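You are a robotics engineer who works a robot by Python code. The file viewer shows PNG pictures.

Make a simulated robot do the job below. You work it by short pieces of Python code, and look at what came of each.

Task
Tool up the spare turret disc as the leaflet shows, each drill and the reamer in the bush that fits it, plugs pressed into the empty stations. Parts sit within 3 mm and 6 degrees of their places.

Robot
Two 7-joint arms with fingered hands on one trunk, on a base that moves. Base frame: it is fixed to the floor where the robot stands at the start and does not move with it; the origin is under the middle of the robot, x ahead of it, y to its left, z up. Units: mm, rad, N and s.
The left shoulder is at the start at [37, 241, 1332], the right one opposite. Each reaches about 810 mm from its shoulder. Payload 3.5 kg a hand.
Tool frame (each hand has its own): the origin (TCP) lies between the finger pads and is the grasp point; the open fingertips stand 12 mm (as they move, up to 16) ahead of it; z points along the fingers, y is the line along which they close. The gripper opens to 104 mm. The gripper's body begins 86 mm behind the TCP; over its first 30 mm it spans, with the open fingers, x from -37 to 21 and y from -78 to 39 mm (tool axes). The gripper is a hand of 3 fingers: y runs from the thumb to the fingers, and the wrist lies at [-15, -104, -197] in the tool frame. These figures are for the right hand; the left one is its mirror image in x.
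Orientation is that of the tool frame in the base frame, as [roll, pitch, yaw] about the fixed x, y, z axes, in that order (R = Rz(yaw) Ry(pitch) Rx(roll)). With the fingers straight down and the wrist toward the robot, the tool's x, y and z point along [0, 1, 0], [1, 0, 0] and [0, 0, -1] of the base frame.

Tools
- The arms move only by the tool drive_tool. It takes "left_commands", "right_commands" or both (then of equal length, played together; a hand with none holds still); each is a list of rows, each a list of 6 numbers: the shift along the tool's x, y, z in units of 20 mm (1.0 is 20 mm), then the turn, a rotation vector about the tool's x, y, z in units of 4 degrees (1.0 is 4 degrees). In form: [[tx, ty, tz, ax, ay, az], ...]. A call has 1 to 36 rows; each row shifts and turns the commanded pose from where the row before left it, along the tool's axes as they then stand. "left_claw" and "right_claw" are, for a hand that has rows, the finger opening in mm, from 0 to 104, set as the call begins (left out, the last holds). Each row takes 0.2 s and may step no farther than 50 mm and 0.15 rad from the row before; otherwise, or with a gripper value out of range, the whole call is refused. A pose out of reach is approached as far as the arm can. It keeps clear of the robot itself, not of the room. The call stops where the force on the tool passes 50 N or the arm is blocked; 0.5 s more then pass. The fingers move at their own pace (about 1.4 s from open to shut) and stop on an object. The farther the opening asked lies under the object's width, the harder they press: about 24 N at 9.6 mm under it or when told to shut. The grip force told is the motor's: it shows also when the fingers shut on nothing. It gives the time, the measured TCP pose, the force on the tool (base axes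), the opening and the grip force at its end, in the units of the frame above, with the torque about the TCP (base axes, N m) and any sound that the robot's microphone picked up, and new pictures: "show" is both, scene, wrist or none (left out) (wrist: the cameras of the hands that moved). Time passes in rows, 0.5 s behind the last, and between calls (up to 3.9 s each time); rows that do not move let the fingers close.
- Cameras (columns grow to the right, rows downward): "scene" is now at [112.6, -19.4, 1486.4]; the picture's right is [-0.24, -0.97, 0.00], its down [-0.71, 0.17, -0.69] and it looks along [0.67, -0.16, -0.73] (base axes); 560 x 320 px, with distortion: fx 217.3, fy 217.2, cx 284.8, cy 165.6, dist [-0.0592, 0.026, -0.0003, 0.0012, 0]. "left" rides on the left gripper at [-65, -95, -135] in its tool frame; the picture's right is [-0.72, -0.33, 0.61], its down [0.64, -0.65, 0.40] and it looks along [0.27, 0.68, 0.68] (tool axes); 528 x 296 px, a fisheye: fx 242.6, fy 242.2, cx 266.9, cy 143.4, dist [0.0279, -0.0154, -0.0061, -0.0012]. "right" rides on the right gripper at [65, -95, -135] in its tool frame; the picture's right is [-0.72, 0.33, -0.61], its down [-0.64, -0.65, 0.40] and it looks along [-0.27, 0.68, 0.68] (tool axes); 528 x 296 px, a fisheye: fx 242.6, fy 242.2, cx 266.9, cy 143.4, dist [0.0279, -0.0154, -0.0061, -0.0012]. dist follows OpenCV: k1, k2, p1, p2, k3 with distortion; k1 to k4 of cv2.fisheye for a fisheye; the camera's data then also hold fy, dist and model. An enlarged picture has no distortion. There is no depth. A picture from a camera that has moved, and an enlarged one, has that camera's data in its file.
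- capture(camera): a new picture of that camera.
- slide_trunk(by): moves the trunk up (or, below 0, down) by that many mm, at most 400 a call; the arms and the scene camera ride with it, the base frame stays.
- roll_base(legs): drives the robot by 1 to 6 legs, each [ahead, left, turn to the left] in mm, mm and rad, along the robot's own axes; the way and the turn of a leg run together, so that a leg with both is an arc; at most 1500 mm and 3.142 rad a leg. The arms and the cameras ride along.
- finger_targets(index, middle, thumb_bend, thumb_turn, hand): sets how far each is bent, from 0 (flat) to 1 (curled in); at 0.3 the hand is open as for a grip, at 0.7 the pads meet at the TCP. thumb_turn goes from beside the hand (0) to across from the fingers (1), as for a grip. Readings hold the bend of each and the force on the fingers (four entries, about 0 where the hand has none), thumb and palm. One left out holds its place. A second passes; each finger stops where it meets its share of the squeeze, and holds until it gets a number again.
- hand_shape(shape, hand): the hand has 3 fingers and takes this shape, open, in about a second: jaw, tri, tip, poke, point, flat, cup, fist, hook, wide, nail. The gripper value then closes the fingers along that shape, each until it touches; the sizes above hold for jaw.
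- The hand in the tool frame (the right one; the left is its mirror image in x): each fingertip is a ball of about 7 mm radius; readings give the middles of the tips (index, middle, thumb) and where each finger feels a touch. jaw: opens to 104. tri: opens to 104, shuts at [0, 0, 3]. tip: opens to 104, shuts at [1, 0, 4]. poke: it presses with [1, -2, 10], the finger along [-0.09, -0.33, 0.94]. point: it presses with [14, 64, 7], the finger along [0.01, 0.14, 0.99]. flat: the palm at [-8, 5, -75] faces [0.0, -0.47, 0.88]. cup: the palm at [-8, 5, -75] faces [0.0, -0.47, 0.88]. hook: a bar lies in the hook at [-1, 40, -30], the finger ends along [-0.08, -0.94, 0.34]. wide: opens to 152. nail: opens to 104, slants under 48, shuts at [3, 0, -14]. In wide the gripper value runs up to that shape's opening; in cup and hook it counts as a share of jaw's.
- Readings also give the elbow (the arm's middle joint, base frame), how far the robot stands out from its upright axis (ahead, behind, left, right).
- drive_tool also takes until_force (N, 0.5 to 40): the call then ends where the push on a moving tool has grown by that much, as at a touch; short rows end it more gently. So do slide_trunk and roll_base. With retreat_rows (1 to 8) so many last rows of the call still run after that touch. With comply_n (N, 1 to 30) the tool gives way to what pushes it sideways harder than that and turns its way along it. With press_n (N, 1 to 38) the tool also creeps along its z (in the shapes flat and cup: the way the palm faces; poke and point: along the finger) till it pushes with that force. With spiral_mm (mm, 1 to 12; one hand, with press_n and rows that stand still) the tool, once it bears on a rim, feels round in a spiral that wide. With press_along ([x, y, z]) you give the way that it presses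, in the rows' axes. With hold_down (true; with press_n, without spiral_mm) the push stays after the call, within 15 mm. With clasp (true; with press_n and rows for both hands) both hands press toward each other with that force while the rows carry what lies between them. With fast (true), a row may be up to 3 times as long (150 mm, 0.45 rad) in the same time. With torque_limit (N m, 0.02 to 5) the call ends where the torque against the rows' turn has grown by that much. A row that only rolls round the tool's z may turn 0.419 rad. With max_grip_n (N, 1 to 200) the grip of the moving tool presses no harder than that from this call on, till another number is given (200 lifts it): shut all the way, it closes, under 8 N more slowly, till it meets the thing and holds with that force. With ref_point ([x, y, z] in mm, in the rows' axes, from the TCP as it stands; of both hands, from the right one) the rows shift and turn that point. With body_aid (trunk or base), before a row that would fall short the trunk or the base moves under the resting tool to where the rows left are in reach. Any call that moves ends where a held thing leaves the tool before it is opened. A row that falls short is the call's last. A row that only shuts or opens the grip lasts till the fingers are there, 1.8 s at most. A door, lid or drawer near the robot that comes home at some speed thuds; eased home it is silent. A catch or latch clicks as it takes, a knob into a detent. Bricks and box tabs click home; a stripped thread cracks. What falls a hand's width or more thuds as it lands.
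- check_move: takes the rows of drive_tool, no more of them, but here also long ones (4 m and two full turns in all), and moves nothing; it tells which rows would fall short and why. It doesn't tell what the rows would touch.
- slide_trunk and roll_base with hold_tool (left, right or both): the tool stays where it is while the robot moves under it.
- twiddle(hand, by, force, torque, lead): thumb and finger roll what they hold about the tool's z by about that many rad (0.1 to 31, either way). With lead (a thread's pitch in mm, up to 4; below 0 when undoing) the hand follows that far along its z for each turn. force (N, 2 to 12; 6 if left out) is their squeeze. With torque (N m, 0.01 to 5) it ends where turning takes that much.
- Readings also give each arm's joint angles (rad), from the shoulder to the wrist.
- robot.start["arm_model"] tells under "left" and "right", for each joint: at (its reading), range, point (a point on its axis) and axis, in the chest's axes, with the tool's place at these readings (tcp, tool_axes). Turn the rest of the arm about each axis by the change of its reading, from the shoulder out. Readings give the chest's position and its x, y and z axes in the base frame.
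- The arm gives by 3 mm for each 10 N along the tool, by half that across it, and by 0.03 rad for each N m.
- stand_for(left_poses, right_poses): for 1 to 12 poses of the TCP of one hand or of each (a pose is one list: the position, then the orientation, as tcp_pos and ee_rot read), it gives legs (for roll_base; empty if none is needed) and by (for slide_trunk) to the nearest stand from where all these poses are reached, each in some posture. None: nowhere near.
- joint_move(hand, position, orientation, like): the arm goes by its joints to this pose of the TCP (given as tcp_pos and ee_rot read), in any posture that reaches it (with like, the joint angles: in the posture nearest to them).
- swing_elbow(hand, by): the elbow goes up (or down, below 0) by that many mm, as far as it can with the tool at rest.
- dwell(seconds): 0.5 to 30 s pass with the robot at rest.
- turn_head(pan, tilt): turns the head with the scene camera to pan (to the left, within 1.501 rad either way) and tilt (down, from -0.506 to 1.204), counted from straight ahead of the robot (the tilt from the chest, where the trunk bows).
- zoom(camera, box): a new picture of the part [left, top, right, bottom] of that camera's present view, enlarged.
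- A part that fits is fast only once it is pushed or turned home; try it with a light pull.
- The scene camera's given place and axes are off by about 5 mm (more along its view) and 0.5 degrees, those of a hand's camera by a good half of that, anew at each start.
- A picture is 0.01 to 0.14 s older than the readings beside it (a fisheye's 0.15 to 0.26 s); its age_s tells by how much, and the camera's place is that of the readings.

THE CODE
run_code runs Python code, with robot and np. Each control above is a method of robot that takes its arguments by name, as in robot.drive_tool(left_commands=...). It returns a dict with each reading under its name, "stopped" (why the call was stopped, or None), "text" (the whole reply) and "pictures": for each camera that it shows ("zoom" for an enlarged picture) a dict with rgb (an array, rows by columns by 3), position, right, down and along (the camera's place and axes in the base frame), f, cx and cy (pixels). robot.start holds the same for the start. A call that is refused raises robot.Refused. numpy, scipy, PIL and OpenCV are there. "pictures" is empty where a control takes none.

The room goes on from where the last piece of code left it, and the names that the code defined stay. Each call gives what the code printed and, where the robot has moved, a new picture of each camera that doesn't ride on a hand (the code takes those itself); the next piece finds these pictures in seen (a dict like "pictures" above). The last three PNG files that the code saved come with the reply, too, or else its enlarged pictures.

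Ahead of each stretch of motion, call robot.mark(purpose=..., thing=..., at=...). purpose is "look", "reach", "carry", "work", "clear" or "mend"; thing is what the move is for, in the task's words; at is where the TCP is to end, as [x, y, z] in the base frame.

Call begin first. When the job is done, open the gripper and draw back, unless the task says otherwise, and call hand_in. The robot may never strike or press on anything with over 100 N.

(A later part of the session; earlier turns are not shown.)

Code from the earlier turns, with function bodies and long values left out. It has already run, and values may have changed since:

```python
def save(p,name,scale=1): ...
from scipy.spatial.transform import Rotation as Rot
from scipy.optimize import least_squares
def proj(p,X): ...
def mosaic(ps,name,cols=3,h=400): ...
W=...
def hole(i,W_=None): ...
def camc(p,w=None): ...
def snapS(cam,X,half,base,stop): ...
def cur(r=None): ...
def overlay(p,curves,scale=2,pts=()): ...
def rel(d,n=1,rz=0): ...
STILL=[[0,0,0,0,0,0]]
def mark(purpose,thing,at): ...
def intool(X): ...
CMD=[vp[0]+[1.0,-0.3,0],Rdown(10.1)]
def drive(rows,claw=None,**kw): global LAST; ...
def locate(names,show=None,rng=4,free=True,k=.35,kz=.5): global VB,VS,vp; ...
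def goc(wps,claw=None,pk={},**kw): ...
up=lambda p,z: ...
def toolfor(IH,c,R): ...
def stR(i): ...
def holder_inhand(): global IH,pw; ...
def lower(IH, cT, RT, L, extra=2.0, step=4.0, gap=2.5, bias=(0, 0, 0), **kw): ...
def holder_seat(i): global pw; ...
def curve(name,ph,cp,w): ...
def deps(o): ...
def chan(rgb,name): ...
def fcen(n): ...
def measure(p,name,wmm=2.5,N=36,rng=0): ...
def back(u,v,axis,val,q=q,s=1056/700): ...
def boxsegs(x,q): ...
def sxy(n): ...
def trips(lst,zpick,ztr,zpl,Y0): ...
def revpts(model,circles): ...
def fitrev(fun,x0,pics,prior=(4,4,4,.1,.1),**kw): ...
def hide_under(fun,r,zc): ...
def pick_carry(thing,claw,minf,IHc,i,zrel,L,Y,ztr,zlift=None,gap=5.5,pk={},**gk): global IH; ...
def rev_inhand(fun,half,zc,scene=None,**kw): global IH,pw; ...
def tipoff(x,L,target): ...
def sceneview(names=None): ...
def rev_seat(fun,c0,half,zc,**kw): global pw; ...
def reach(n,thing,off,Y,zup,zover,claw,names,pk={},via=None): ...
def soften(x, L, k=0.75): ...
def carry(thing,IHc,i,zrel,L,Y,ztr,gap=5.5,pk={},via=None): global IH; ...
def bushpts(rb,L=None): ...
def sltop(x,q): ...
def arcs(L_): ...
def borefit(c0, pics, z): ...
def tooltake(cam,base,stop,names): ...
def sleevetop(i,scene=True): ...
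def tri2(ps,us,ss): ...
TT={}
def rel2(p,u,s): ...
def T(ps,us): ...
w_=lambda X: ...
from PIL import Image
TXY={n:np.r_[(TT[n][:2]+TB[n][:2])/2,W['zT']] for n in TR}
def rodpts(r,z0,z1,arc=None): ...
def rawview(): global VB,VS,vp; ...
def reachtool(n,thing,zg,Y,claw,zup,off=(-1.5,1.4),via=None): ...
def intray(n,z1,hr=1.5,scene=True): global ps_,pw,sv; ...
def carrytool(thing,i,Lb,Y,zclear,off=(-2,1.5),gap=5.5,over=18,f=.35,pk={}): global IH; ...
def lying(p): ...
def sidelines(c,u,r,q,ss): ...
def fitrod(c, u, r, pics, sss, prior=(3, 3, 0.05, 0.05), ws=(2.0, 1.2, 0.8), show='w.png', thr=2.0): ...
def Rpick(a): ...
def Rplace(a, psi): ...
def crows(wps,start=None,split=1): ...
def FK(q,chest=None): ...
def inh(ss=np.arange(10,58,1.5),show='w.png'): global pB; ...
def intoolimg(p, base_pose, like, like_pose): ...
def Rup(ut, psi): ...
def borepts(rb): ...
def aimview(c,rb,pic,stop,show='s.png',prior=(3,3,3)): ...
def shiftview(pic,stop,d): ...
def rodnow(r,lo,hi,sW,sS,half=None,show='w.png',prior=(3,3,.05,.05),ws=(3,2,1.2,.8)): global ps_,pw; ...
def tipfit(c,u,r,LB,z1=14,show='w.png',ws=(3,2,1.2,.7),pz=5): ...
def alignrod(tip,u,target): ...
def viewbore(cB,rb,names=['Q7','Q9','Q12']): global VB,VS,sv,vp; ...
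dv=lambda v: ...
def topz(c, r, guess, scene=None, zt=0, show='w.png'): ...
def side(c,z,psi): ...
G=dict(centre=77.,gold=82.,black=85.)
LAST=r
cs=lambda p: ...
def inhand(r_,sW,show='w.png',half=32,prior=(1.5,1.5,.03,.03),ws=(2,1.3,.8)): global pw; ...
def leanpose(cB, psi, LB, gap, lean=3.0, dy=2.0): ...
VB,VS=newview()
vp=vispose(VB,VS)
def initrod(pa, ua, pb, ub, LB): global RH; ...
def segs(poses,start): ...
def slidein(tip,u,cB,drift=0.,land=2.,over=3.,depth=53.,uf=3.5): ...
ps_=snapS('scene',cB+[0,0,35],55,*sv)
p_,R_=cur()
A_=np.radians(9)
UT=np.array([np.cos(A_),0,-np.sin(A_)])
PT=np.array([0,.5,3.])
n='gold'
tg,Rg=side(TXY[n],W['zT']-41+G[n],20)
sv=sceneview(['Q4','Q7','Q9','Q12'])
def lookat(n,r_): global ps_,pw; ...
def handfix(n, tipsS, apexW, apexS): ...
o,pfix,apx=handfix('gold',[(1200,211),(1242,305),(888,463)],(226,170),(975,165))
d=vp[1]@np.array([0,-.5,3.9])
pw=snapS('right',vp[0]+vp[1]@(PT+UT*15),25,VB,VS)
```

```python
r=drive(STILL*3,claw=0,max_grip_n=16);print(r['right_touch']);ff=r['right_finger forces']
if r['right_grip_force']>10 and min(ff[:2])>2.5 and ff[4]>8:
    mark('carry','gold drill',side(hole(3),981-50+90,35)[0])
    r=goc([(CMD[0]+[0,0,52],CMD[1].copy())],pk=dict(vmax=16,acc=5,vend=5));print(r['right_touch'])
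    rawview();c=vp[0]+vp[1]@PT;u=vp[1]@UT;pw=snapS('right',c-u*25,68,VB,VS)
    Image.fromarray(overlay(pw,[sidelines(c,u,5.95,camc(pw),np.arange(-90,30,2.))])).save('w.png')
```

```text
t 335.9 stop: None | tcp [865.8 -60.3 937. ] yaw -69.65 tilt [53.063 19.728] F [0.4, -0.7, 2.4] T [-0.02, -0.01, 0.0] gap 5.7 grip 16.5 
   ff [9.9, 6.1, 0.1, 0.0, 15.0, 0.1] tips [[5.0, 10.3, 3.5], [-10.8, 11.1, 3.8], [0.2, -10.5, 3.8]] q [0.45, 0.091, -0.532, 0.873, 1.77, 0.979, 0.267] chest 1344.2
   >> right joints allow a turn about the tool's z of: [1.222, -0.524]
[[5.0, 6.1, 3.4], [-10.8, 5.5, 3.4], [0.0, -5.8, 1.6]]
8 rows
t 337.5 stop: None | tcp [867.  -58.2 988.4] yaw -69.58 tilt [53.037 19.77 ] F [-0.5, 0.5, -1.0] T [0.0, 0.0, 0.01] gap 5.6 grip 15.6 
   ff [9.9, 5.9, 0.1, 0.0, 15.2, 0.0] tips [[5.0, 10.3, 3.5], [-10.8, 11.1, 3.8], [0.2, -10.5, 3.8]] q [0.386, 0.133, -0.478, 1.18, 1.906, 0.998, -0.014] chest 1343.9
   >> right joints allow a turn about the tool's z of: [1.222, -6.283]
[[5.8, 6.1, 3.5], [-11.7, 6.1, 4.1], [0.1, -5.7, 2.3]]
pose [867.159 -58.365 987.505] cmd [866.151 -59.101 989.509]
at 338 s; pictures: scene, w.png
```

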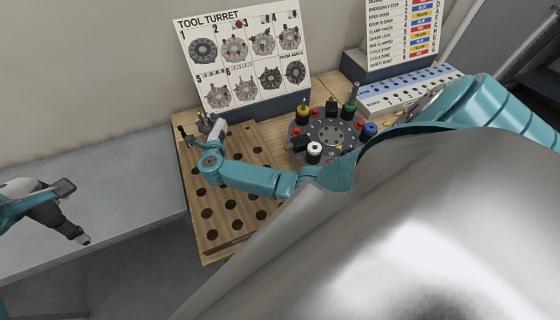

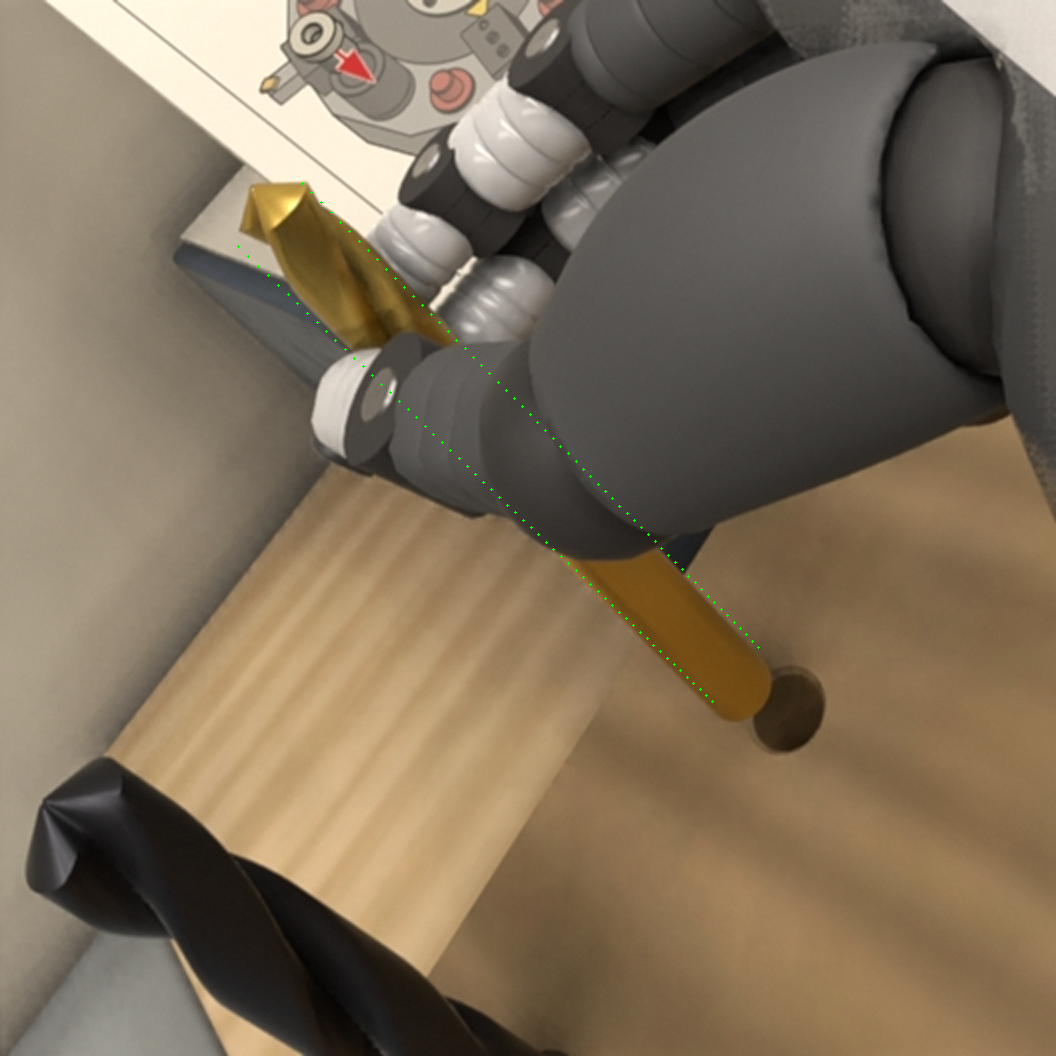

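```python
RH=(np.array([0,.8,2.6]),np.array([.985,.012,-.175]));RH[1][:]/=np.linalg.norm(RH[1]);LB=91.5
cB=np.array([570.35,-523.95,981.3]);hv,Rh,yh=leanpose(cB,36,LB,7,lean=3.3,dy=3.5);zh=np.array([-yh[1],yh[0],0])
def carryrod(hv,Rh,f=.4):
    p0=CMD[0].copy();Rm=Rot.from_rotvec(Rot.from_matrix(Rh@CMD[1].T).as_rotvec()*f).as_matrix()@CMD[1]
    r=goc([(p0+[0,0,25],CMD[1].copy()),(up(p0+(hv-p0)*f,hv[2]+19),Rm),(hv+[0,0,19],Rh),(hv,Rh)],pk=dict(vmax=36,wmax=.11,acc=8,vend=6,blend=22));print(r.get('right_touch'));return r
def tiles(LB,H):
    global ta,tb,tc,td
    c=vp[0]+vp[1]@RH[0];u=vp[1]@RH[1]
    ta=snapS('right',cB+[0,0,10],26,VB,VS);tb=snapS('scene',cB+[0,0,14],28,*sv);tc=snapS('right',c+u*H,22,VB,VS);td=snapS('scene',c+u*H,22,*sv)
    mosaic([ta['rgb'],tb['rgb']],'a.png',cols=2,h=700);mosaic([tc['rgb'],td['rgb']],'b.png',cols=2,h=700)
r=carryrod(hv,Rh)
if not r['stopped']: viewbore(cB,6.2,['Q7','Q9','Q12']);tiles(LB,26)
```

```text
24 rows
t 342.4 stop: None | tcp [ 567.6 -522.2 1081.8] yaw -54.01 tilt [46.017 32.612] F [-0.5, -0.7, -1.5] T [0.0, -0.04, -0.02] gap 5.6 grip 16.3 
   ff [9.2, 5.5, 0.1, 0.0, 14.5, 0.0] tips [[5.0, 10.3, 3.5], [-10.7, 10.8, 3.7], [0.1, -10.2, 2.4]] q [-0.675, 0.166, 1.206, 1.728, 2.14, -0.731, -0.047] chest 1343.7
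   >> right joints allow a turn about the tool's z of: [3.142, -1.745]
[[5.5, 6.0, 2.7], [-10.8, 6.1, 3.9], [0.2, -5.9, 1.9]]
{'Q7': (25, 0.04), 'Q9': (20, 0.05), 'Q12': (28, 0.04)}
fit [ 570.021 -523.784  981.005] tilt,yaw [ 0.    -0.001  0.   ] sd [0.398 0.091 0.48 ] [0.057 0.057 0.006] n [74] med 0.03
fit [ 570.689 -523.502  981.3  ] tilt,yaw [-0.003 -0.001  0.   ] sd [0.231 0.376 0.383] [0.057 0.057 0.006] n [92] med 0.03
dW [-0.329  0.166 -0.295] dS [0.339 0.448 0.   ] vis [ 567.87  -522.28  1081.086] cmd [ 566.754 -523.359 1080.047] read [ 567.6 -522.2 1081.8]
at 342 s; pictures: scene, a.png, b.png
```

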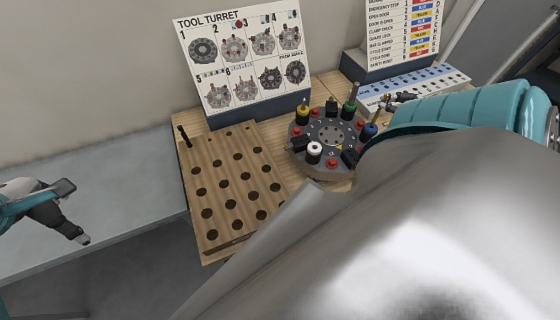

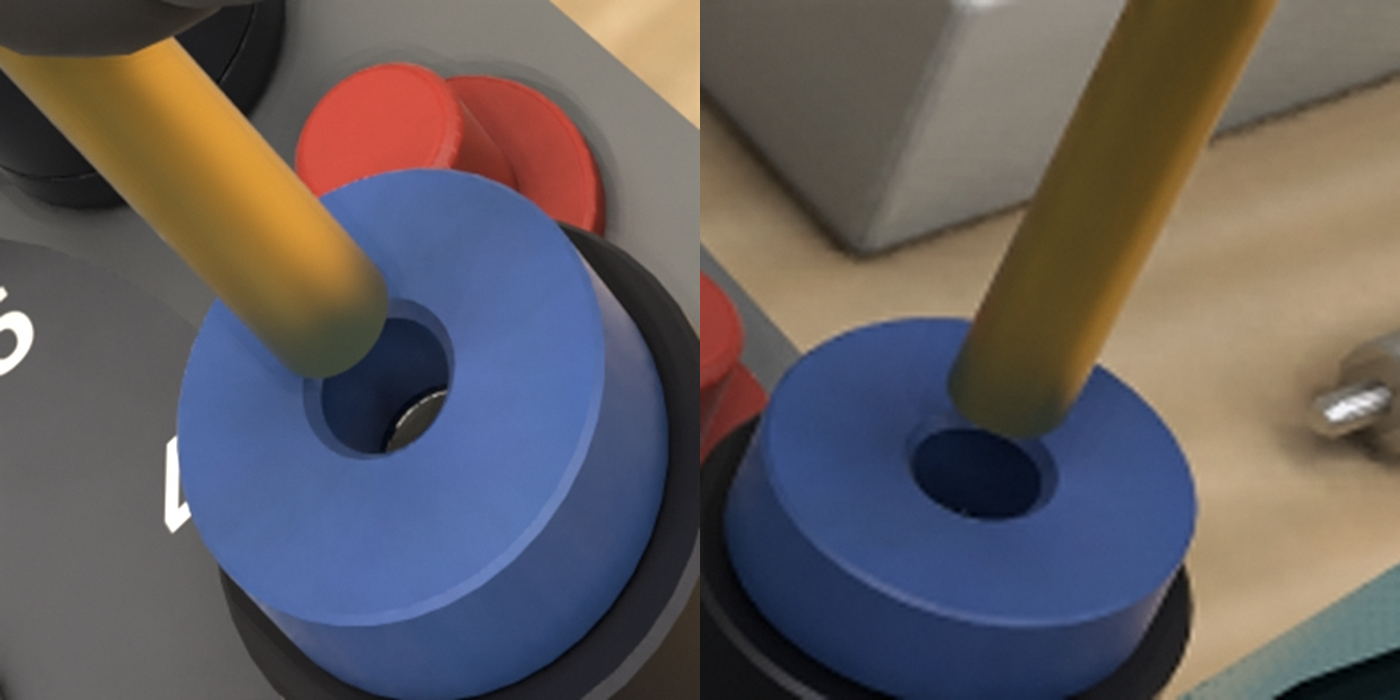

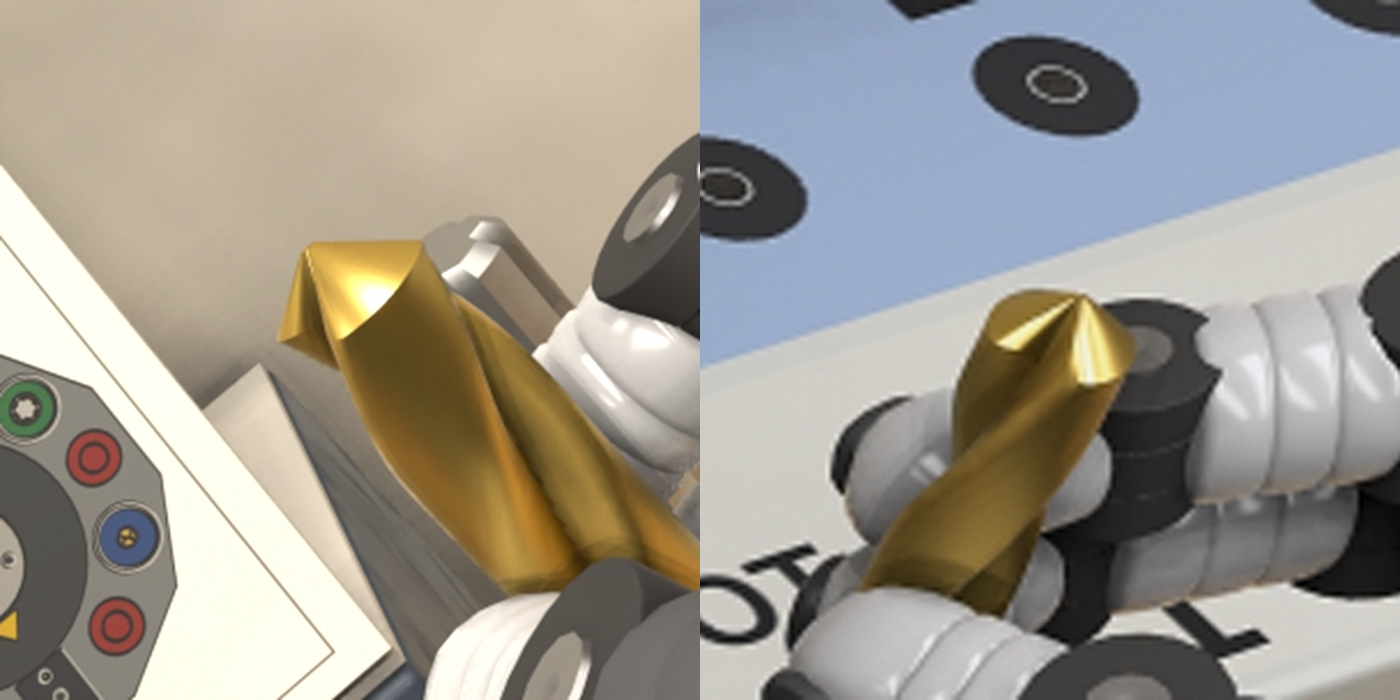

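```python
def rodpick(endW,endS,apW,apS,r_,LB):
    t0,e0=tri2([ta,tb],[endW,(endS[0]-700,endS[1])],[700,700]);ap,e=tri2([tc,td],[apW,(apS[0]-700,apS[1])],[700,700]);u=(ap-t0)/np.linalg.norm(ap-t0)
    xt=tipfit(t0+u*LB,u,r_,LB,z1=20,ws=(1.2,1.,.8,.6));tip=xt[:3];u=(ap-tip)/np.linalg.norm(ap-tip)
    print('picked',t0-cB,round(e0,2),'len',np.linalg.norm(ap-tip),round(e,2),'tip',tip-cB,'along y,z',(tip-cB)@yh,(tip-cB)@zh,'lean y,z',np.degrees(u@yh),np.degrees(u@zh),'in hand',intool(tip+u*LB),vp[1].T@u)
    return tip,u
tip,u_=rodpick((333,320),(1010,395),(310,246),(1082,296),5.95,LB)
```

```text
fit [ 571.193 -524.406  988.841] tilt,yaw [-1.377 -1.282  0.   ] sd [0.116 0.071 0.189] [0.21  0.256 0.006] n [51, 49] med 0.06
picked [ 0.259 -0.388  8.316] 0.59 len 124.94725631372307 0.29 tip [ 0.843 -0.456  7.541] along y,z 0.8645074167275568 0.4140070874246309 lean y,z -2.057244260177897 -0.4549066212337211 in hand [-0.691  0.333  0.849] [ 0.982  0.03  -0.185]
at 342 s; pictures: w.png
```

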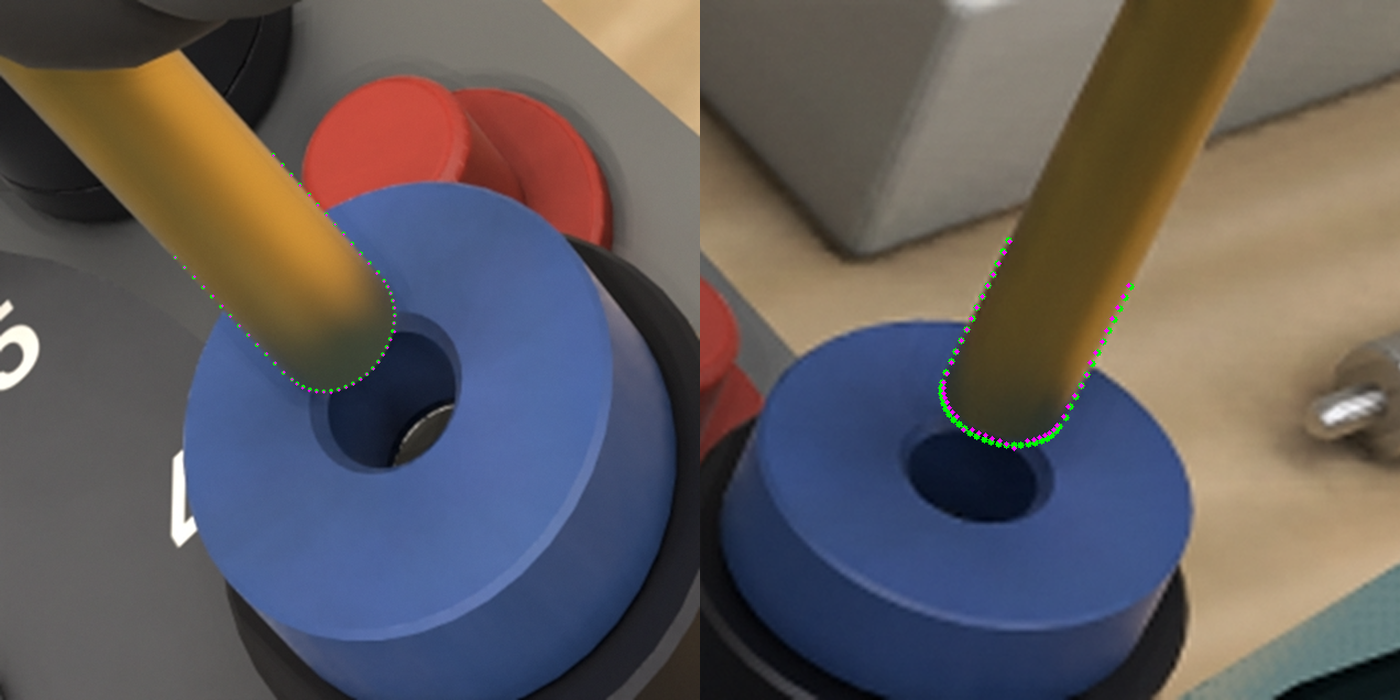

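```python
r=slidein(tip,u_,cB,drift=0.,land=1.0,over=2.2,depth=54)
sv=sceneview(['Q7','Q9','Q12']);ps_=snapS('scene',cB+[0,0,42],60,*sv);save(ps_,'a.png',3)
```

```text
t 347.6 stop: stopped in row 22 (right hand): the force on the tool changed by as much as was asked; the commanded pose now lies on the row's line, as far along as the tool got | tcp [ 569.  -523.3 1022.2] yaw -54.04 tilt [45.735 32.735] F [-0.2, -0.3, 1.2] T [0.02, 0.0, -0.01] gap 5.7 grip 15.8 
   ff [9.7, 6.0, 0.1, 0.0, 15.4, 0.0] tips [[5.0, 10.3, 3.5], [-10.7, 10.8, 3.7], [0.1, -10.2, 2.4]] q [-0.585, 0.166, 1.166, 1.545, 2.154, -0.798, -0.195] chest 1344.2
   >> right joints allow a turn about the tool's z of: [2.793, -1.222]
   >> stopped in row 22 (right hand): the force on the tool changed by as much as was asked; the commanded pose now lies on the row's line, as far along as the tool got
end of tool at depth 52.05944981015193 [[4.7, 6.0, 2.2], [-11.2, 5.9, 3.0], [0.1, -4.5, 2.0]]
{'Q7': (25, 0.05), 'Q9': (20, 0.04), 'Q12': (28, 0.02)}
at 348 s; pictures: scene, a.png
```

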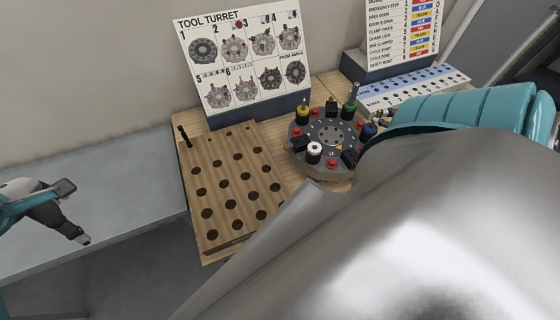

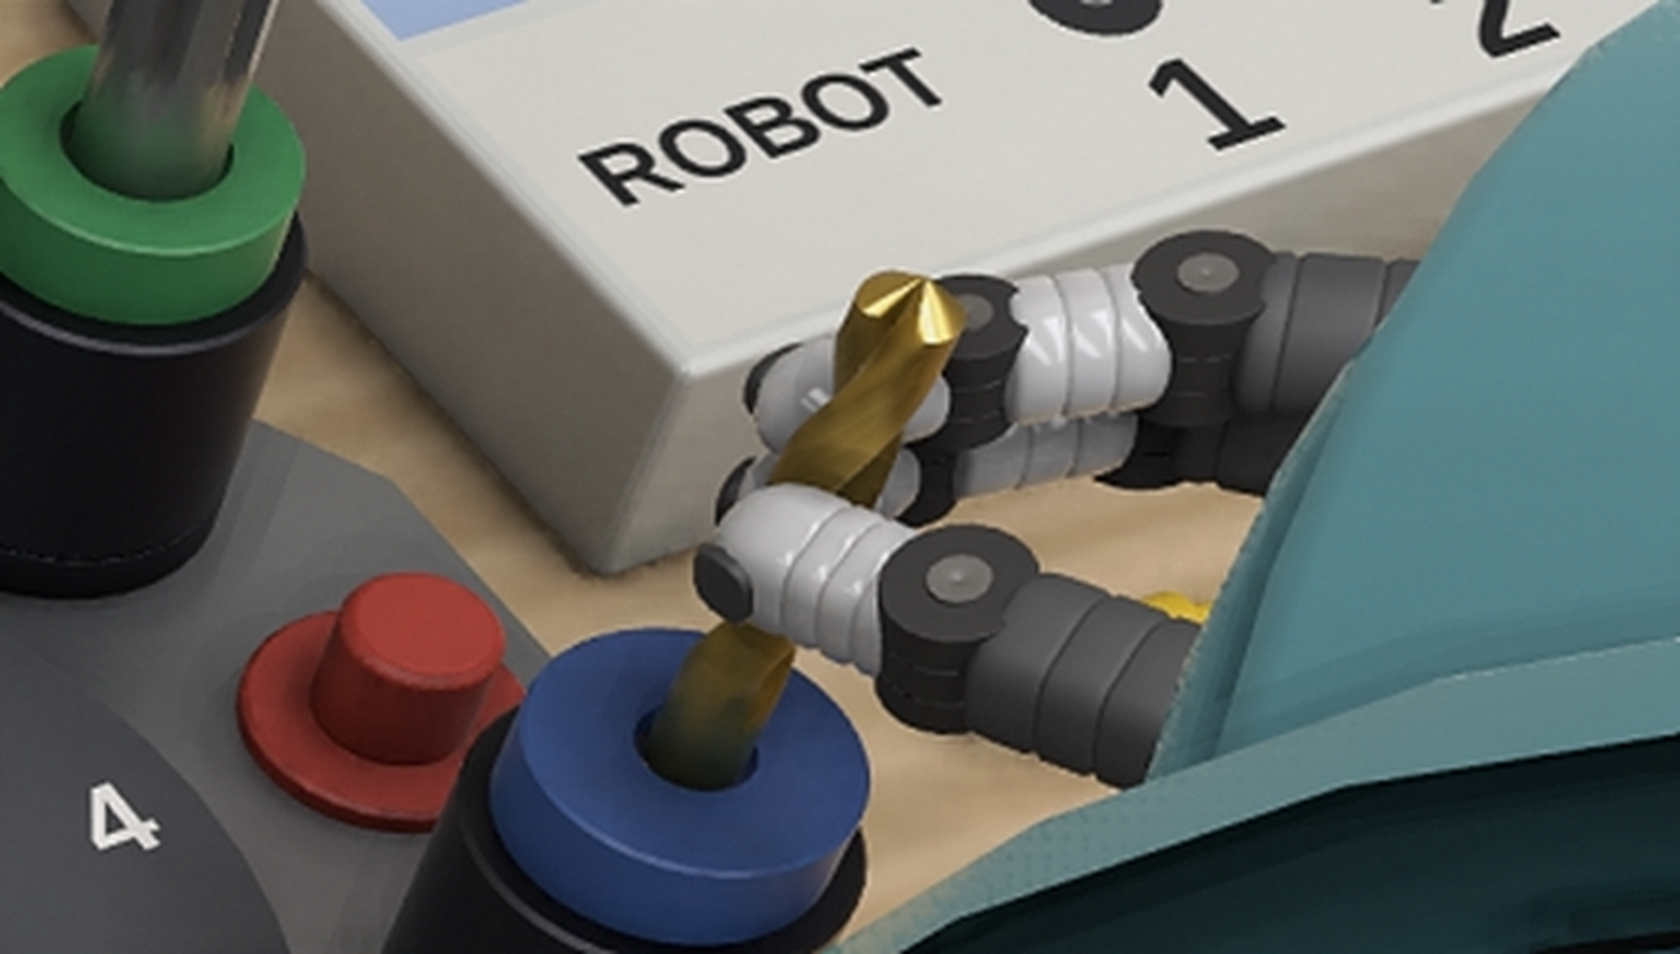

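```python
mark('clear','gold drill',cur()[0]);r=drive(STILL*1,claw=38)
p_,R_=cur();CMD[0]=p_+[-.5,-.6,-.6];CMD[1]=R_.copy()
n='black';tg,Rg=side(TXY[n],W['zT']-41+G[n],35);mark('reach','black drill',tg);tg=tg+[1.5,.8,0]
p0=CMD[0].copy()
goc([(up(p0,1108),CMD[1].copy()),(up(p0+(tg-p0)*.33,1106),Rg),(up(tg,1035),Rg),(tg,Rg)],pk=dict(blend=24,vend=8))
rawview();sv=sceneview(['Q4','Q7','Q9','Q12']);lookat(n,8.)
```

```text
t 349.2 stop: None | tcp [ 568.9 -523.4 1021.9] yaw -54.04 tilt [45.735 32.735] F [0.0, -0.1, 0.2] T [0.0, -0.04, 0.03] gap 35.8 grip 0.1 
   ff [0.0, 0.1, 0.1, 0.0, 0.0, 0.0] tips [[6.3, 25.6, 3.7], [-10.6, 25.8, 3.8], [-0.2, -26.5, 2.9]] q [-0.586, 0.166, 1.164, 1.545, 2.154, -0.798, -0.195] chest 1344.2
   >> right joints allow a turn about the tool's z of: [2.793, -1.222]
25 rows
t 354.3 stop: None | tcp [874.1  14.5 940.8] yaw -54.90 tilt [46.329 32.533] F [0.6, -0.4, 0.0] T [0.01, -0.03, -0.01] gap 35.9 grip 0.1 
   ff [0.1, 0.0, 0.0, 0.0, 0.1, 0.0] tips [[6.3, 25.6, 3.7], [-10.6, 25.8, 3.8], [-0.2, -26.5, 2.9]] q [0.534, 0.087, -0.663, 0.791, 1.738, 0.803, 0.342] chest 1344.0
   >> right joints allow a turn about the tool's z of: [1.047, -0.349]
pose [874.588  14.874 939.233] cmd [874.85   12.85  937.847]
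{'Q4': (21, 0.04), 'Q7': (25, 0.04), 'Q9': (20, 0.04)}
[0.045 2.102 0.326]
at 354 s; pictures: scene, w.png
```

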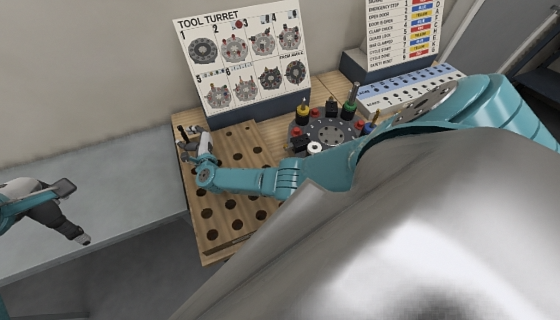

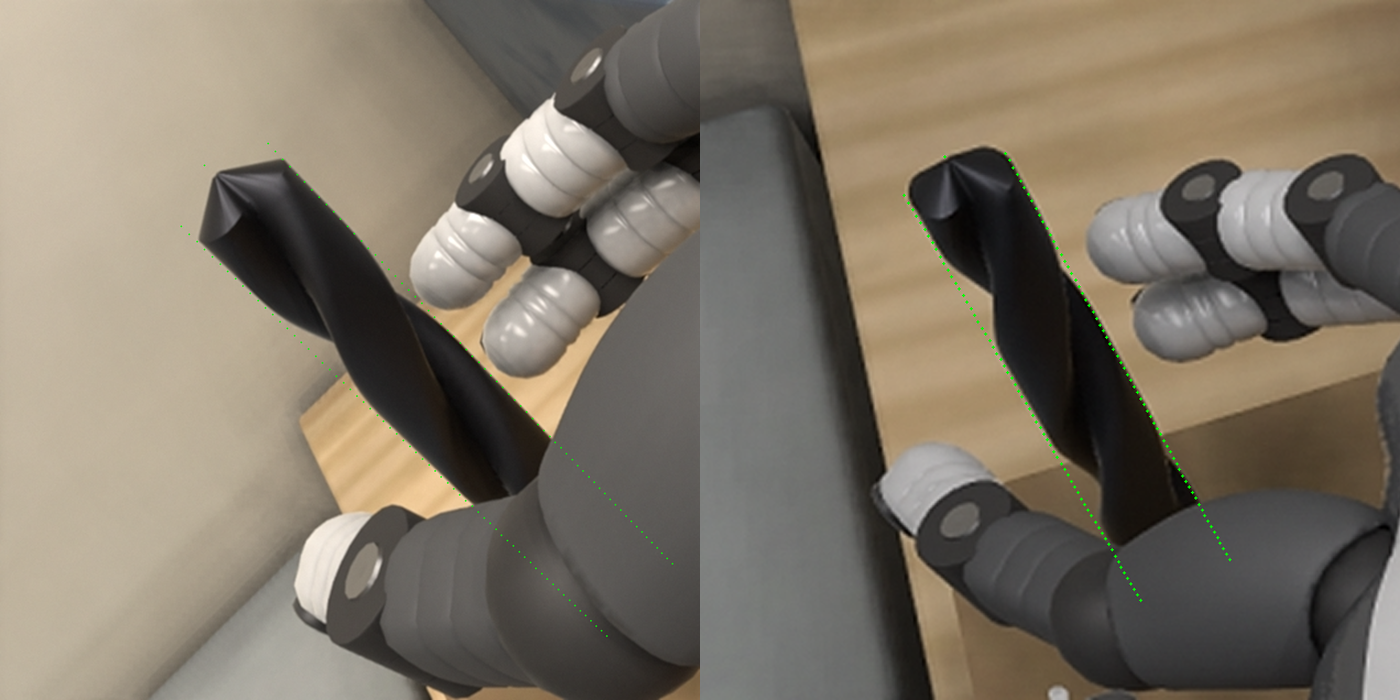

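```python
o,pfix,apx=handfix('black',[(1129,242),(1175,320),(935,486)],(219,175),(952,163))
CMD[0]=pfix.copy();CMD[1]=vp[1].copy()
d=vp[1]@((o+np.array([0,2.1,.33]))/2-[0,.4,3.]);d[2]=0;print(d)
r=drive(rel(vp[1].T@d,2)+STILL*2)
rawview();RH=(PT.copy(),UT.copy())
pw=snapS('right',vp[0]+vp[1]@(PT+UT*22),35,VB,VS)
Image.fromarray(overlay(pw,[sidelines(vp[0]+vp[1]@PT,vp[1]@UT,7.95,camc(pw),np.arange(-10,46,1.))])).save('w.png')
```

```text
hand shift [ 0.943 -0.008  0.758] apex [875.835  12.961 988.49 ] res [-0.9  0.4  0.4 -1.5  1.4  1.   0.3 -0.2 -0.5  0. ] axis in tool [ 0.     1.734 -0.854]
[-1.772 -3.091  0.   ]
t 355.2 stop: None | tcp [872.6  11.3 940.1] yaw -54.96 tilt [46.347 32.476] F [0.3, -0.3, -0.2] T [-0.03, 0.01, 0.01] gap 35.9 grip 0.1 
   ff [0.0, 0.1, 0.0, 0.0, 0.1, 0.0] tips [[6.3, 25.6, 3.7], [-10.6, 25.8, 3.8], [-0.2, -26.5, 2.9]] q [0.515, 0.101, -0.656, 0.826, 1.747, 0.803, 0.323] chest 1344.0
   >> right joints allow a turn about the tool's z of: [0.873, -0.349]
pose [871.272  10.301 939.178] cmd [873.76   11.775 939.991]
at 355 s; pictures: scene, w.png
```

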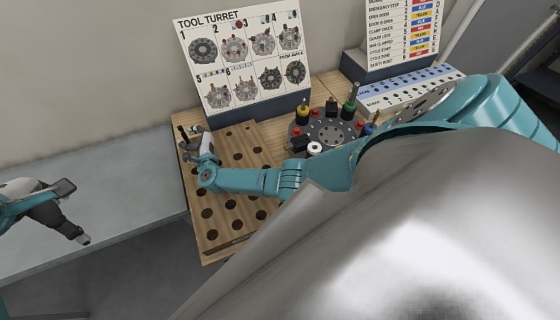

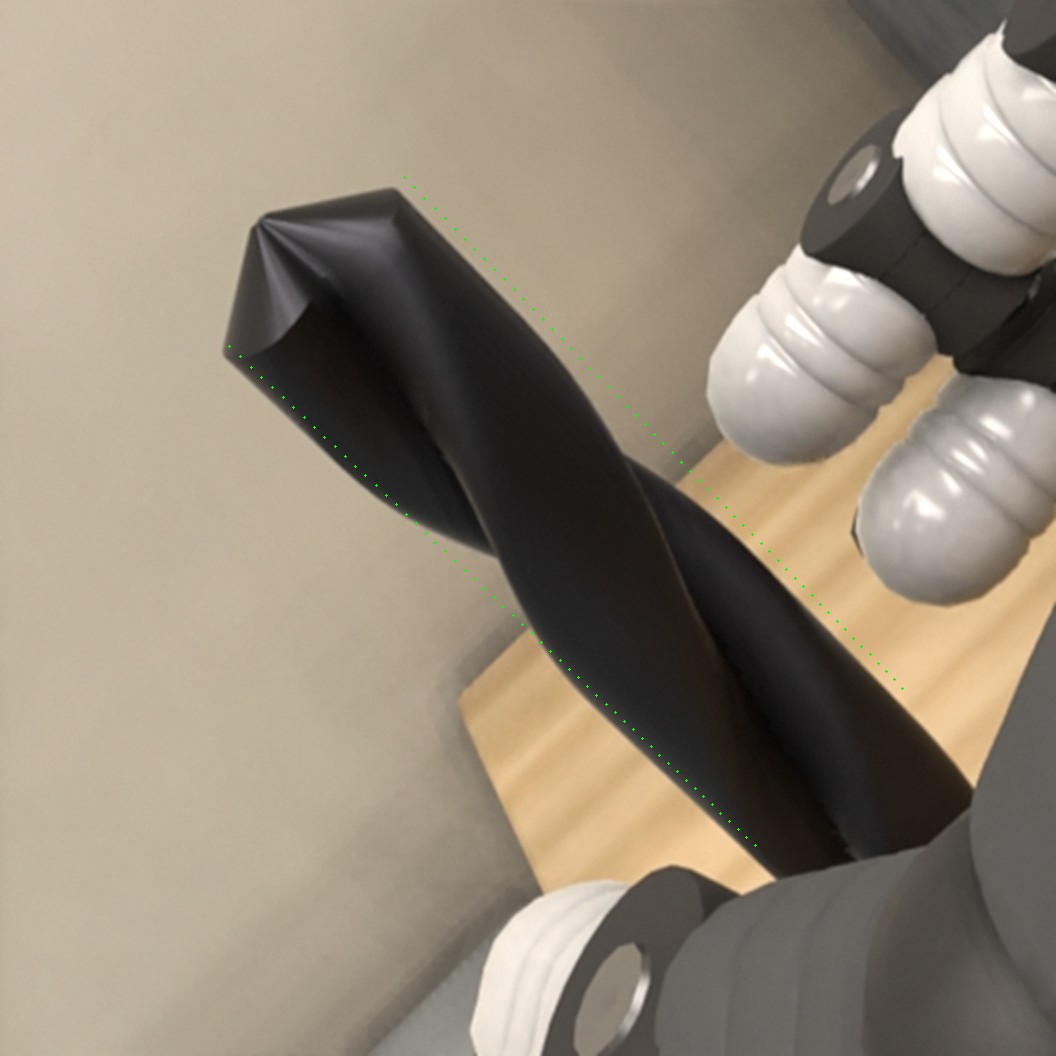

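```python
CMD[0]=cur()[0]+[.3,.2,-.5]
r=drive(STILL*3,claw=0,max_grip_n=20);print(r['right_touch']);ff=r['right_finger forces']
if r['right_grip_force']>12 and min(ff[:2])>2.5 and ff[4]>10:
    mark('carry','black drill',side(hole(11),981-50+94,50)[0])
    r=goc([(CMD[0]+[0,0,52],CMD[1].copy())],pk=dict(vmax=16,acc=5,vend=5));print(r['right_touch'])
    rawview();c=vp[0]+vp[1]@PT;u=vp[1]@UT;pw=snapS('right',c-u*18,78,VB,VS)
    Image.fromarray(overlay(pw,[sidelines(c,u,7.95,camc(pw),np.arange(-94,46,2.))])).save('w.png')
```

```text
t 357.2 stop: None | tcp [872.6  11.2 940.1] yaw -54.96 tilt [46.347 32.476] F [0.9, 0.2, -0.4] T [0.01, -0.01, 0.0] gap 8.1 grip 20.5 
   ff [11.8, 7.0, 0.1, 0.0, 18.2, 0.1] tips [[6.7, 10.5, 4.1], [-12.0, 11.4, 4.3], [-0.6, -12.2, 2.6]] q [0.515, 0.101, -0.656, 0.826, 1.747, 0.803, 0.323] chest 1344.0
   >> right joints allow a turn about the tool's z of: [0.873, -0.349]
[[7.8, 6.8, 4.6], [-10.8, 6.6, 4.8], [0.9, -9.4, 4.3]]
8 rows
t 358.9 stop: None | tcp [874.7  10.6 991.8] yaw -54.85 tilt [46.295 32.612] F [-0.1, 0.8, -2.4] T [-0.04, 0.02, 0.01] gap 8.1 grip 20.4 
   ff [11.7, 7.2, 0.0, 0.0, 18.7, 0.1] tips [[6.7, 10.5, 4.1], [-12.0, 11.4, 4.3], [-0.6, -12.2, 2.6]] q [0.454, 0.159, -0.593, 1.131, 1.944, 0.812, 0.014] chest 1344.0
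   >> right joints allow a turn about the tool's z of: [0.873, -1.222]
[[7.3, 6.7, 5.2], [-11.0, 7.2, 5.8], [0.0, -9.7, 4.1]]
pose [874.501  10.318 992.836] cmd [872.9  11.5 991.6]
at 359 s; pictures: scene, w.png
```

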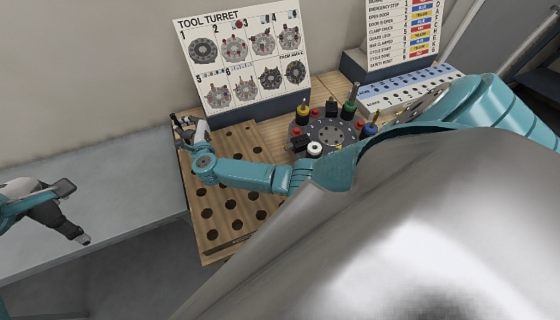

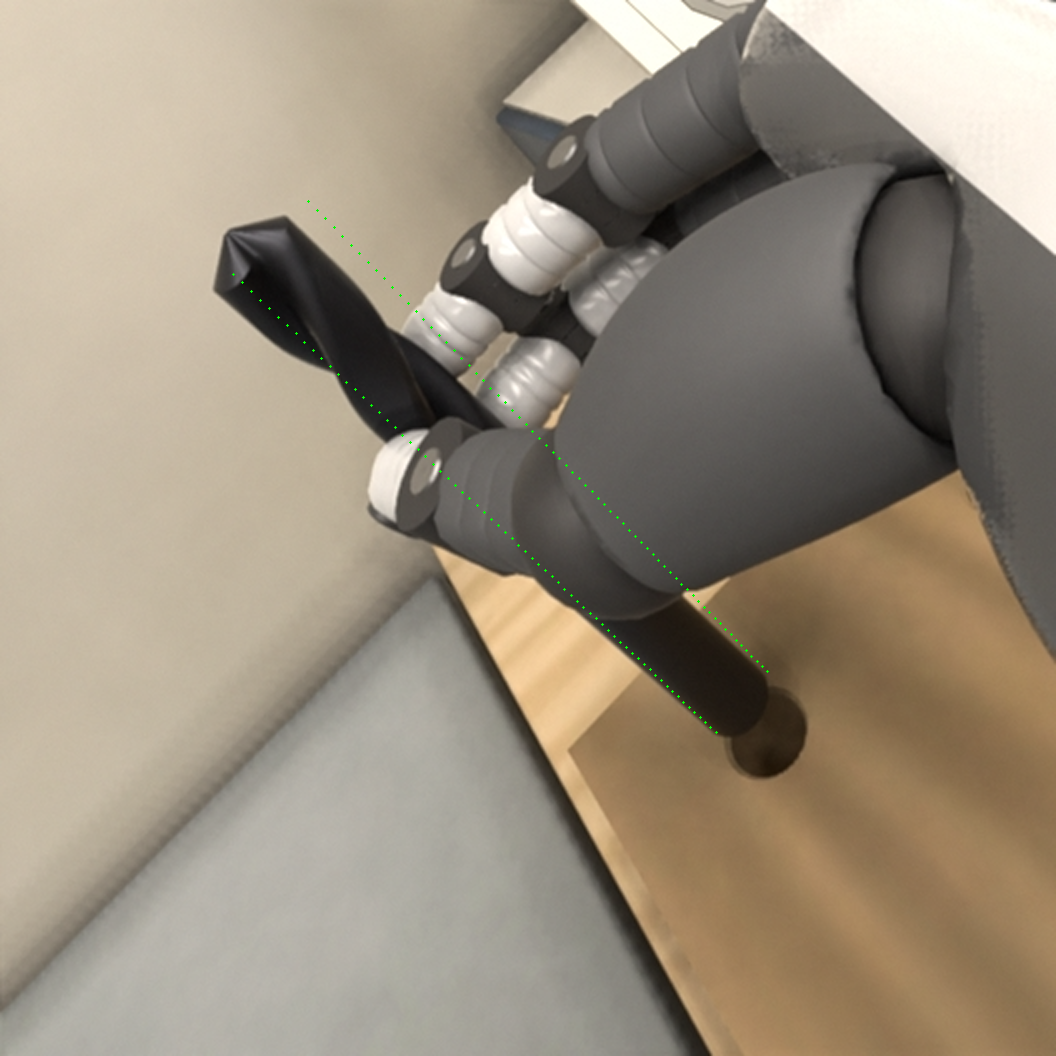

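```python
RH=(np.array([0,-1.3,4.6]),np.array([.987,-.018,-.15]));RH[1][:]/=np.linalg.norm(RH[1]);LB=93.5
cB=np.array([592.67,-317.26,980.9]);hv,Rh,yh=leanpose(cB,50,LB,7,lean=3.3,dy=3.);zh=np.array([-yh[1],yh[0],0])
CMD[0]=(CMD[0]+vp[0])/2
r=carryrod(hv,Rh,f=.45)
if not r['stopped']: viewbore(cB,8.2,['Q7','Q9','Q12']);tiles(LB,45)
```

```text
21 rows
t 363.2 stop: None | tcp [ 590.2 -321.1 1082.7] yaw -39.97 tilt [36.612 43.182] F [0.1, -0.9, -3.1] T [-0.01, 0.01, 0.0] gap 8.3 grip 20.2 
   ff [11.4, 6.6, 0.0, 0.0, 18.0, 0.1] tips [[7.3, 10.5, 4.5], [-12.0, 11.4, 4.3], [1.0, -12.5, 3.2]] q [-1.147, 0.473, 0.546, 2.178, 0.674, 0.302, 1.518] chest 1343.8
   >> right joints allow a turn about the tool's z of: [0.175, -6.109]
[[7.0, 7.1, 4.6], [-11.3, 6.9, 4.7], [1.3, -9.5, 4.3]]
{'Q7': (19, 0.08), 'Q9': (20, 0.04), 'Q12': (28, 0.03)}
fit [ 592.224 -317.511  982.107] tilt,yaw [ 0.001 -0.002 -0.   ] sd [0.432 0.144 0.543] [0.057 0.058 0.006] n [68] med 0.04
fit [ 592.613 -316.625  981.038] tilt,yaw [-0.005 -0.004 -0.   ] sd [0.326 0.327 0.555] [0.06  0.059 0.006] n [69] med 0.09
dW [-0.446 -0.251  1.207] dS [-0.057  0.635  0.138] vis [ 590.319 -321.019 1080.61 ] cmd [ 588.884 -320.025 1081.986] read [ 590.2 -321.1 1082.7]
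at 363 s; pictures: scene, a.png, b.png
```

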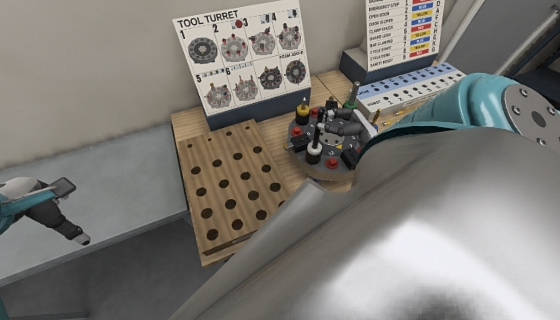

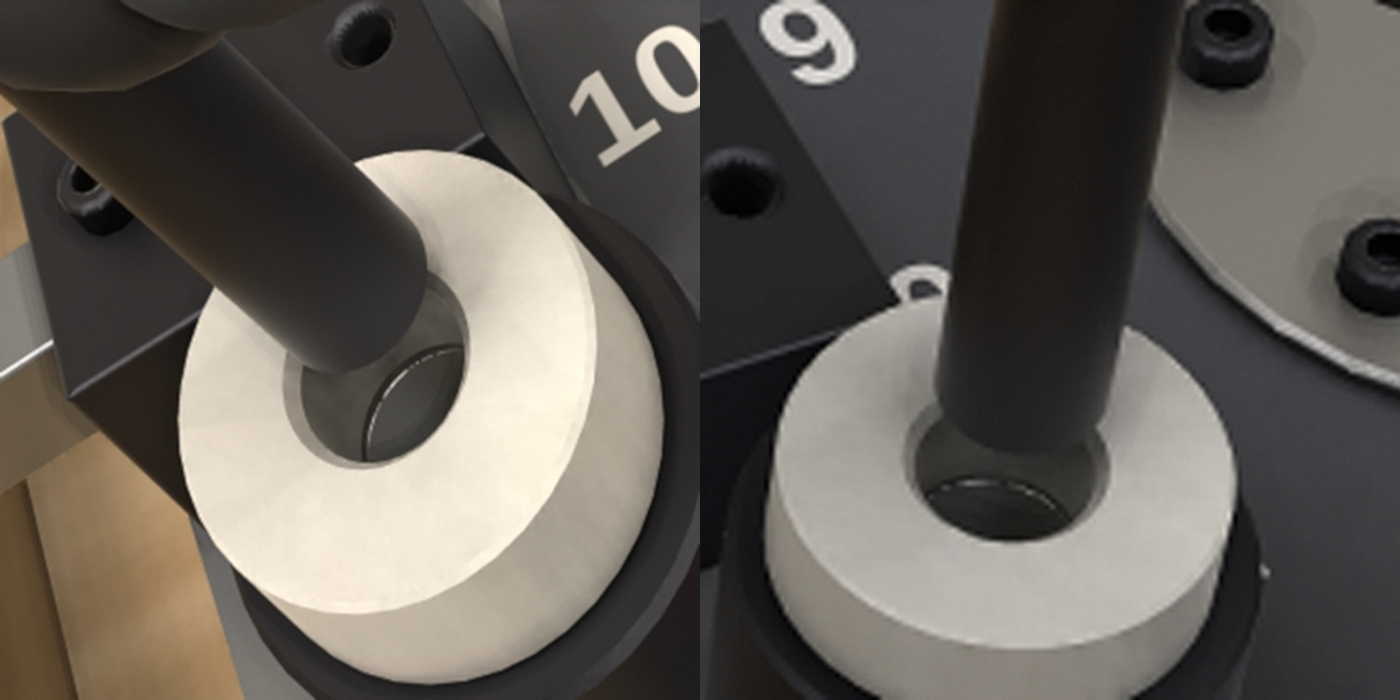

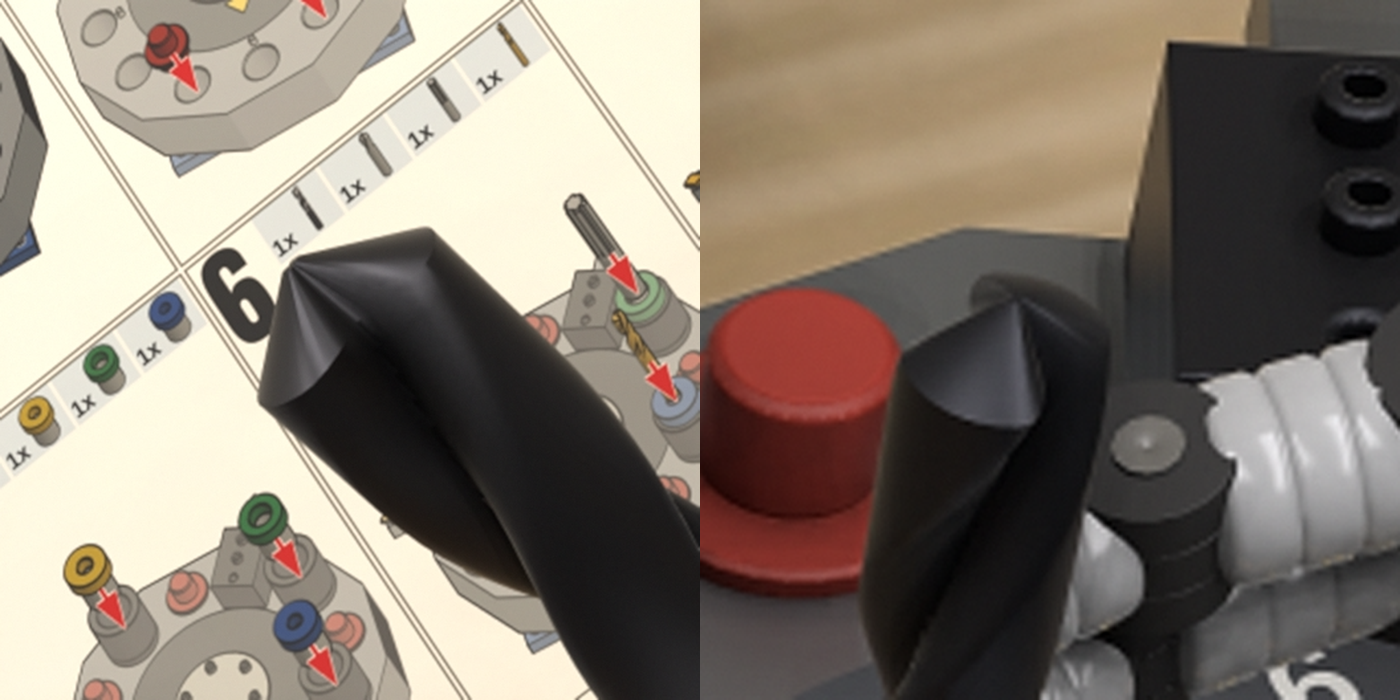

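```python
tip,u_=rodpick((356,296),(1021,398),(294,262),(1022,300),7.95,LB)
c=robot.check_move(right_commands=segs([(vp[0]+[0,0,-8],vp[1],1),(vp[0]+[0,0,-9]-yh*6,vp[1],1),(vp[0]+[0,0,-62],vp[1],2)],vp));print(c['text'][:200])
```

```text
fit [ 595.354 -319.888  986.145] tilt,yaw [-2.045 -1.638 -0.   ] sd [0.13  0.101 0.207] [0.497 0.225 0.006] n [49, 48] med 0.09
picked [ 2.16  -2.44   4.905] 0.19 len 144.09244519006964 0.48 tip [ 2.684 -2.628  5.245] along y,z 3.7456662550801294 -0.2882701727042112 lean y,z -2.7185719634082806 0.35840216479672565 in hand [-0.307 -1.35   4.786] [ 0.989 -0.011 -0.144]
every row is in reach
right fingertips at the last pose, as now bent (base frame): [[600.0, -324.0, 1027.0], [599.0, -327.0, 1009.0], [581.0, -310.0, 1021.0]]
at 363 s; pictures: scene, w.png
```

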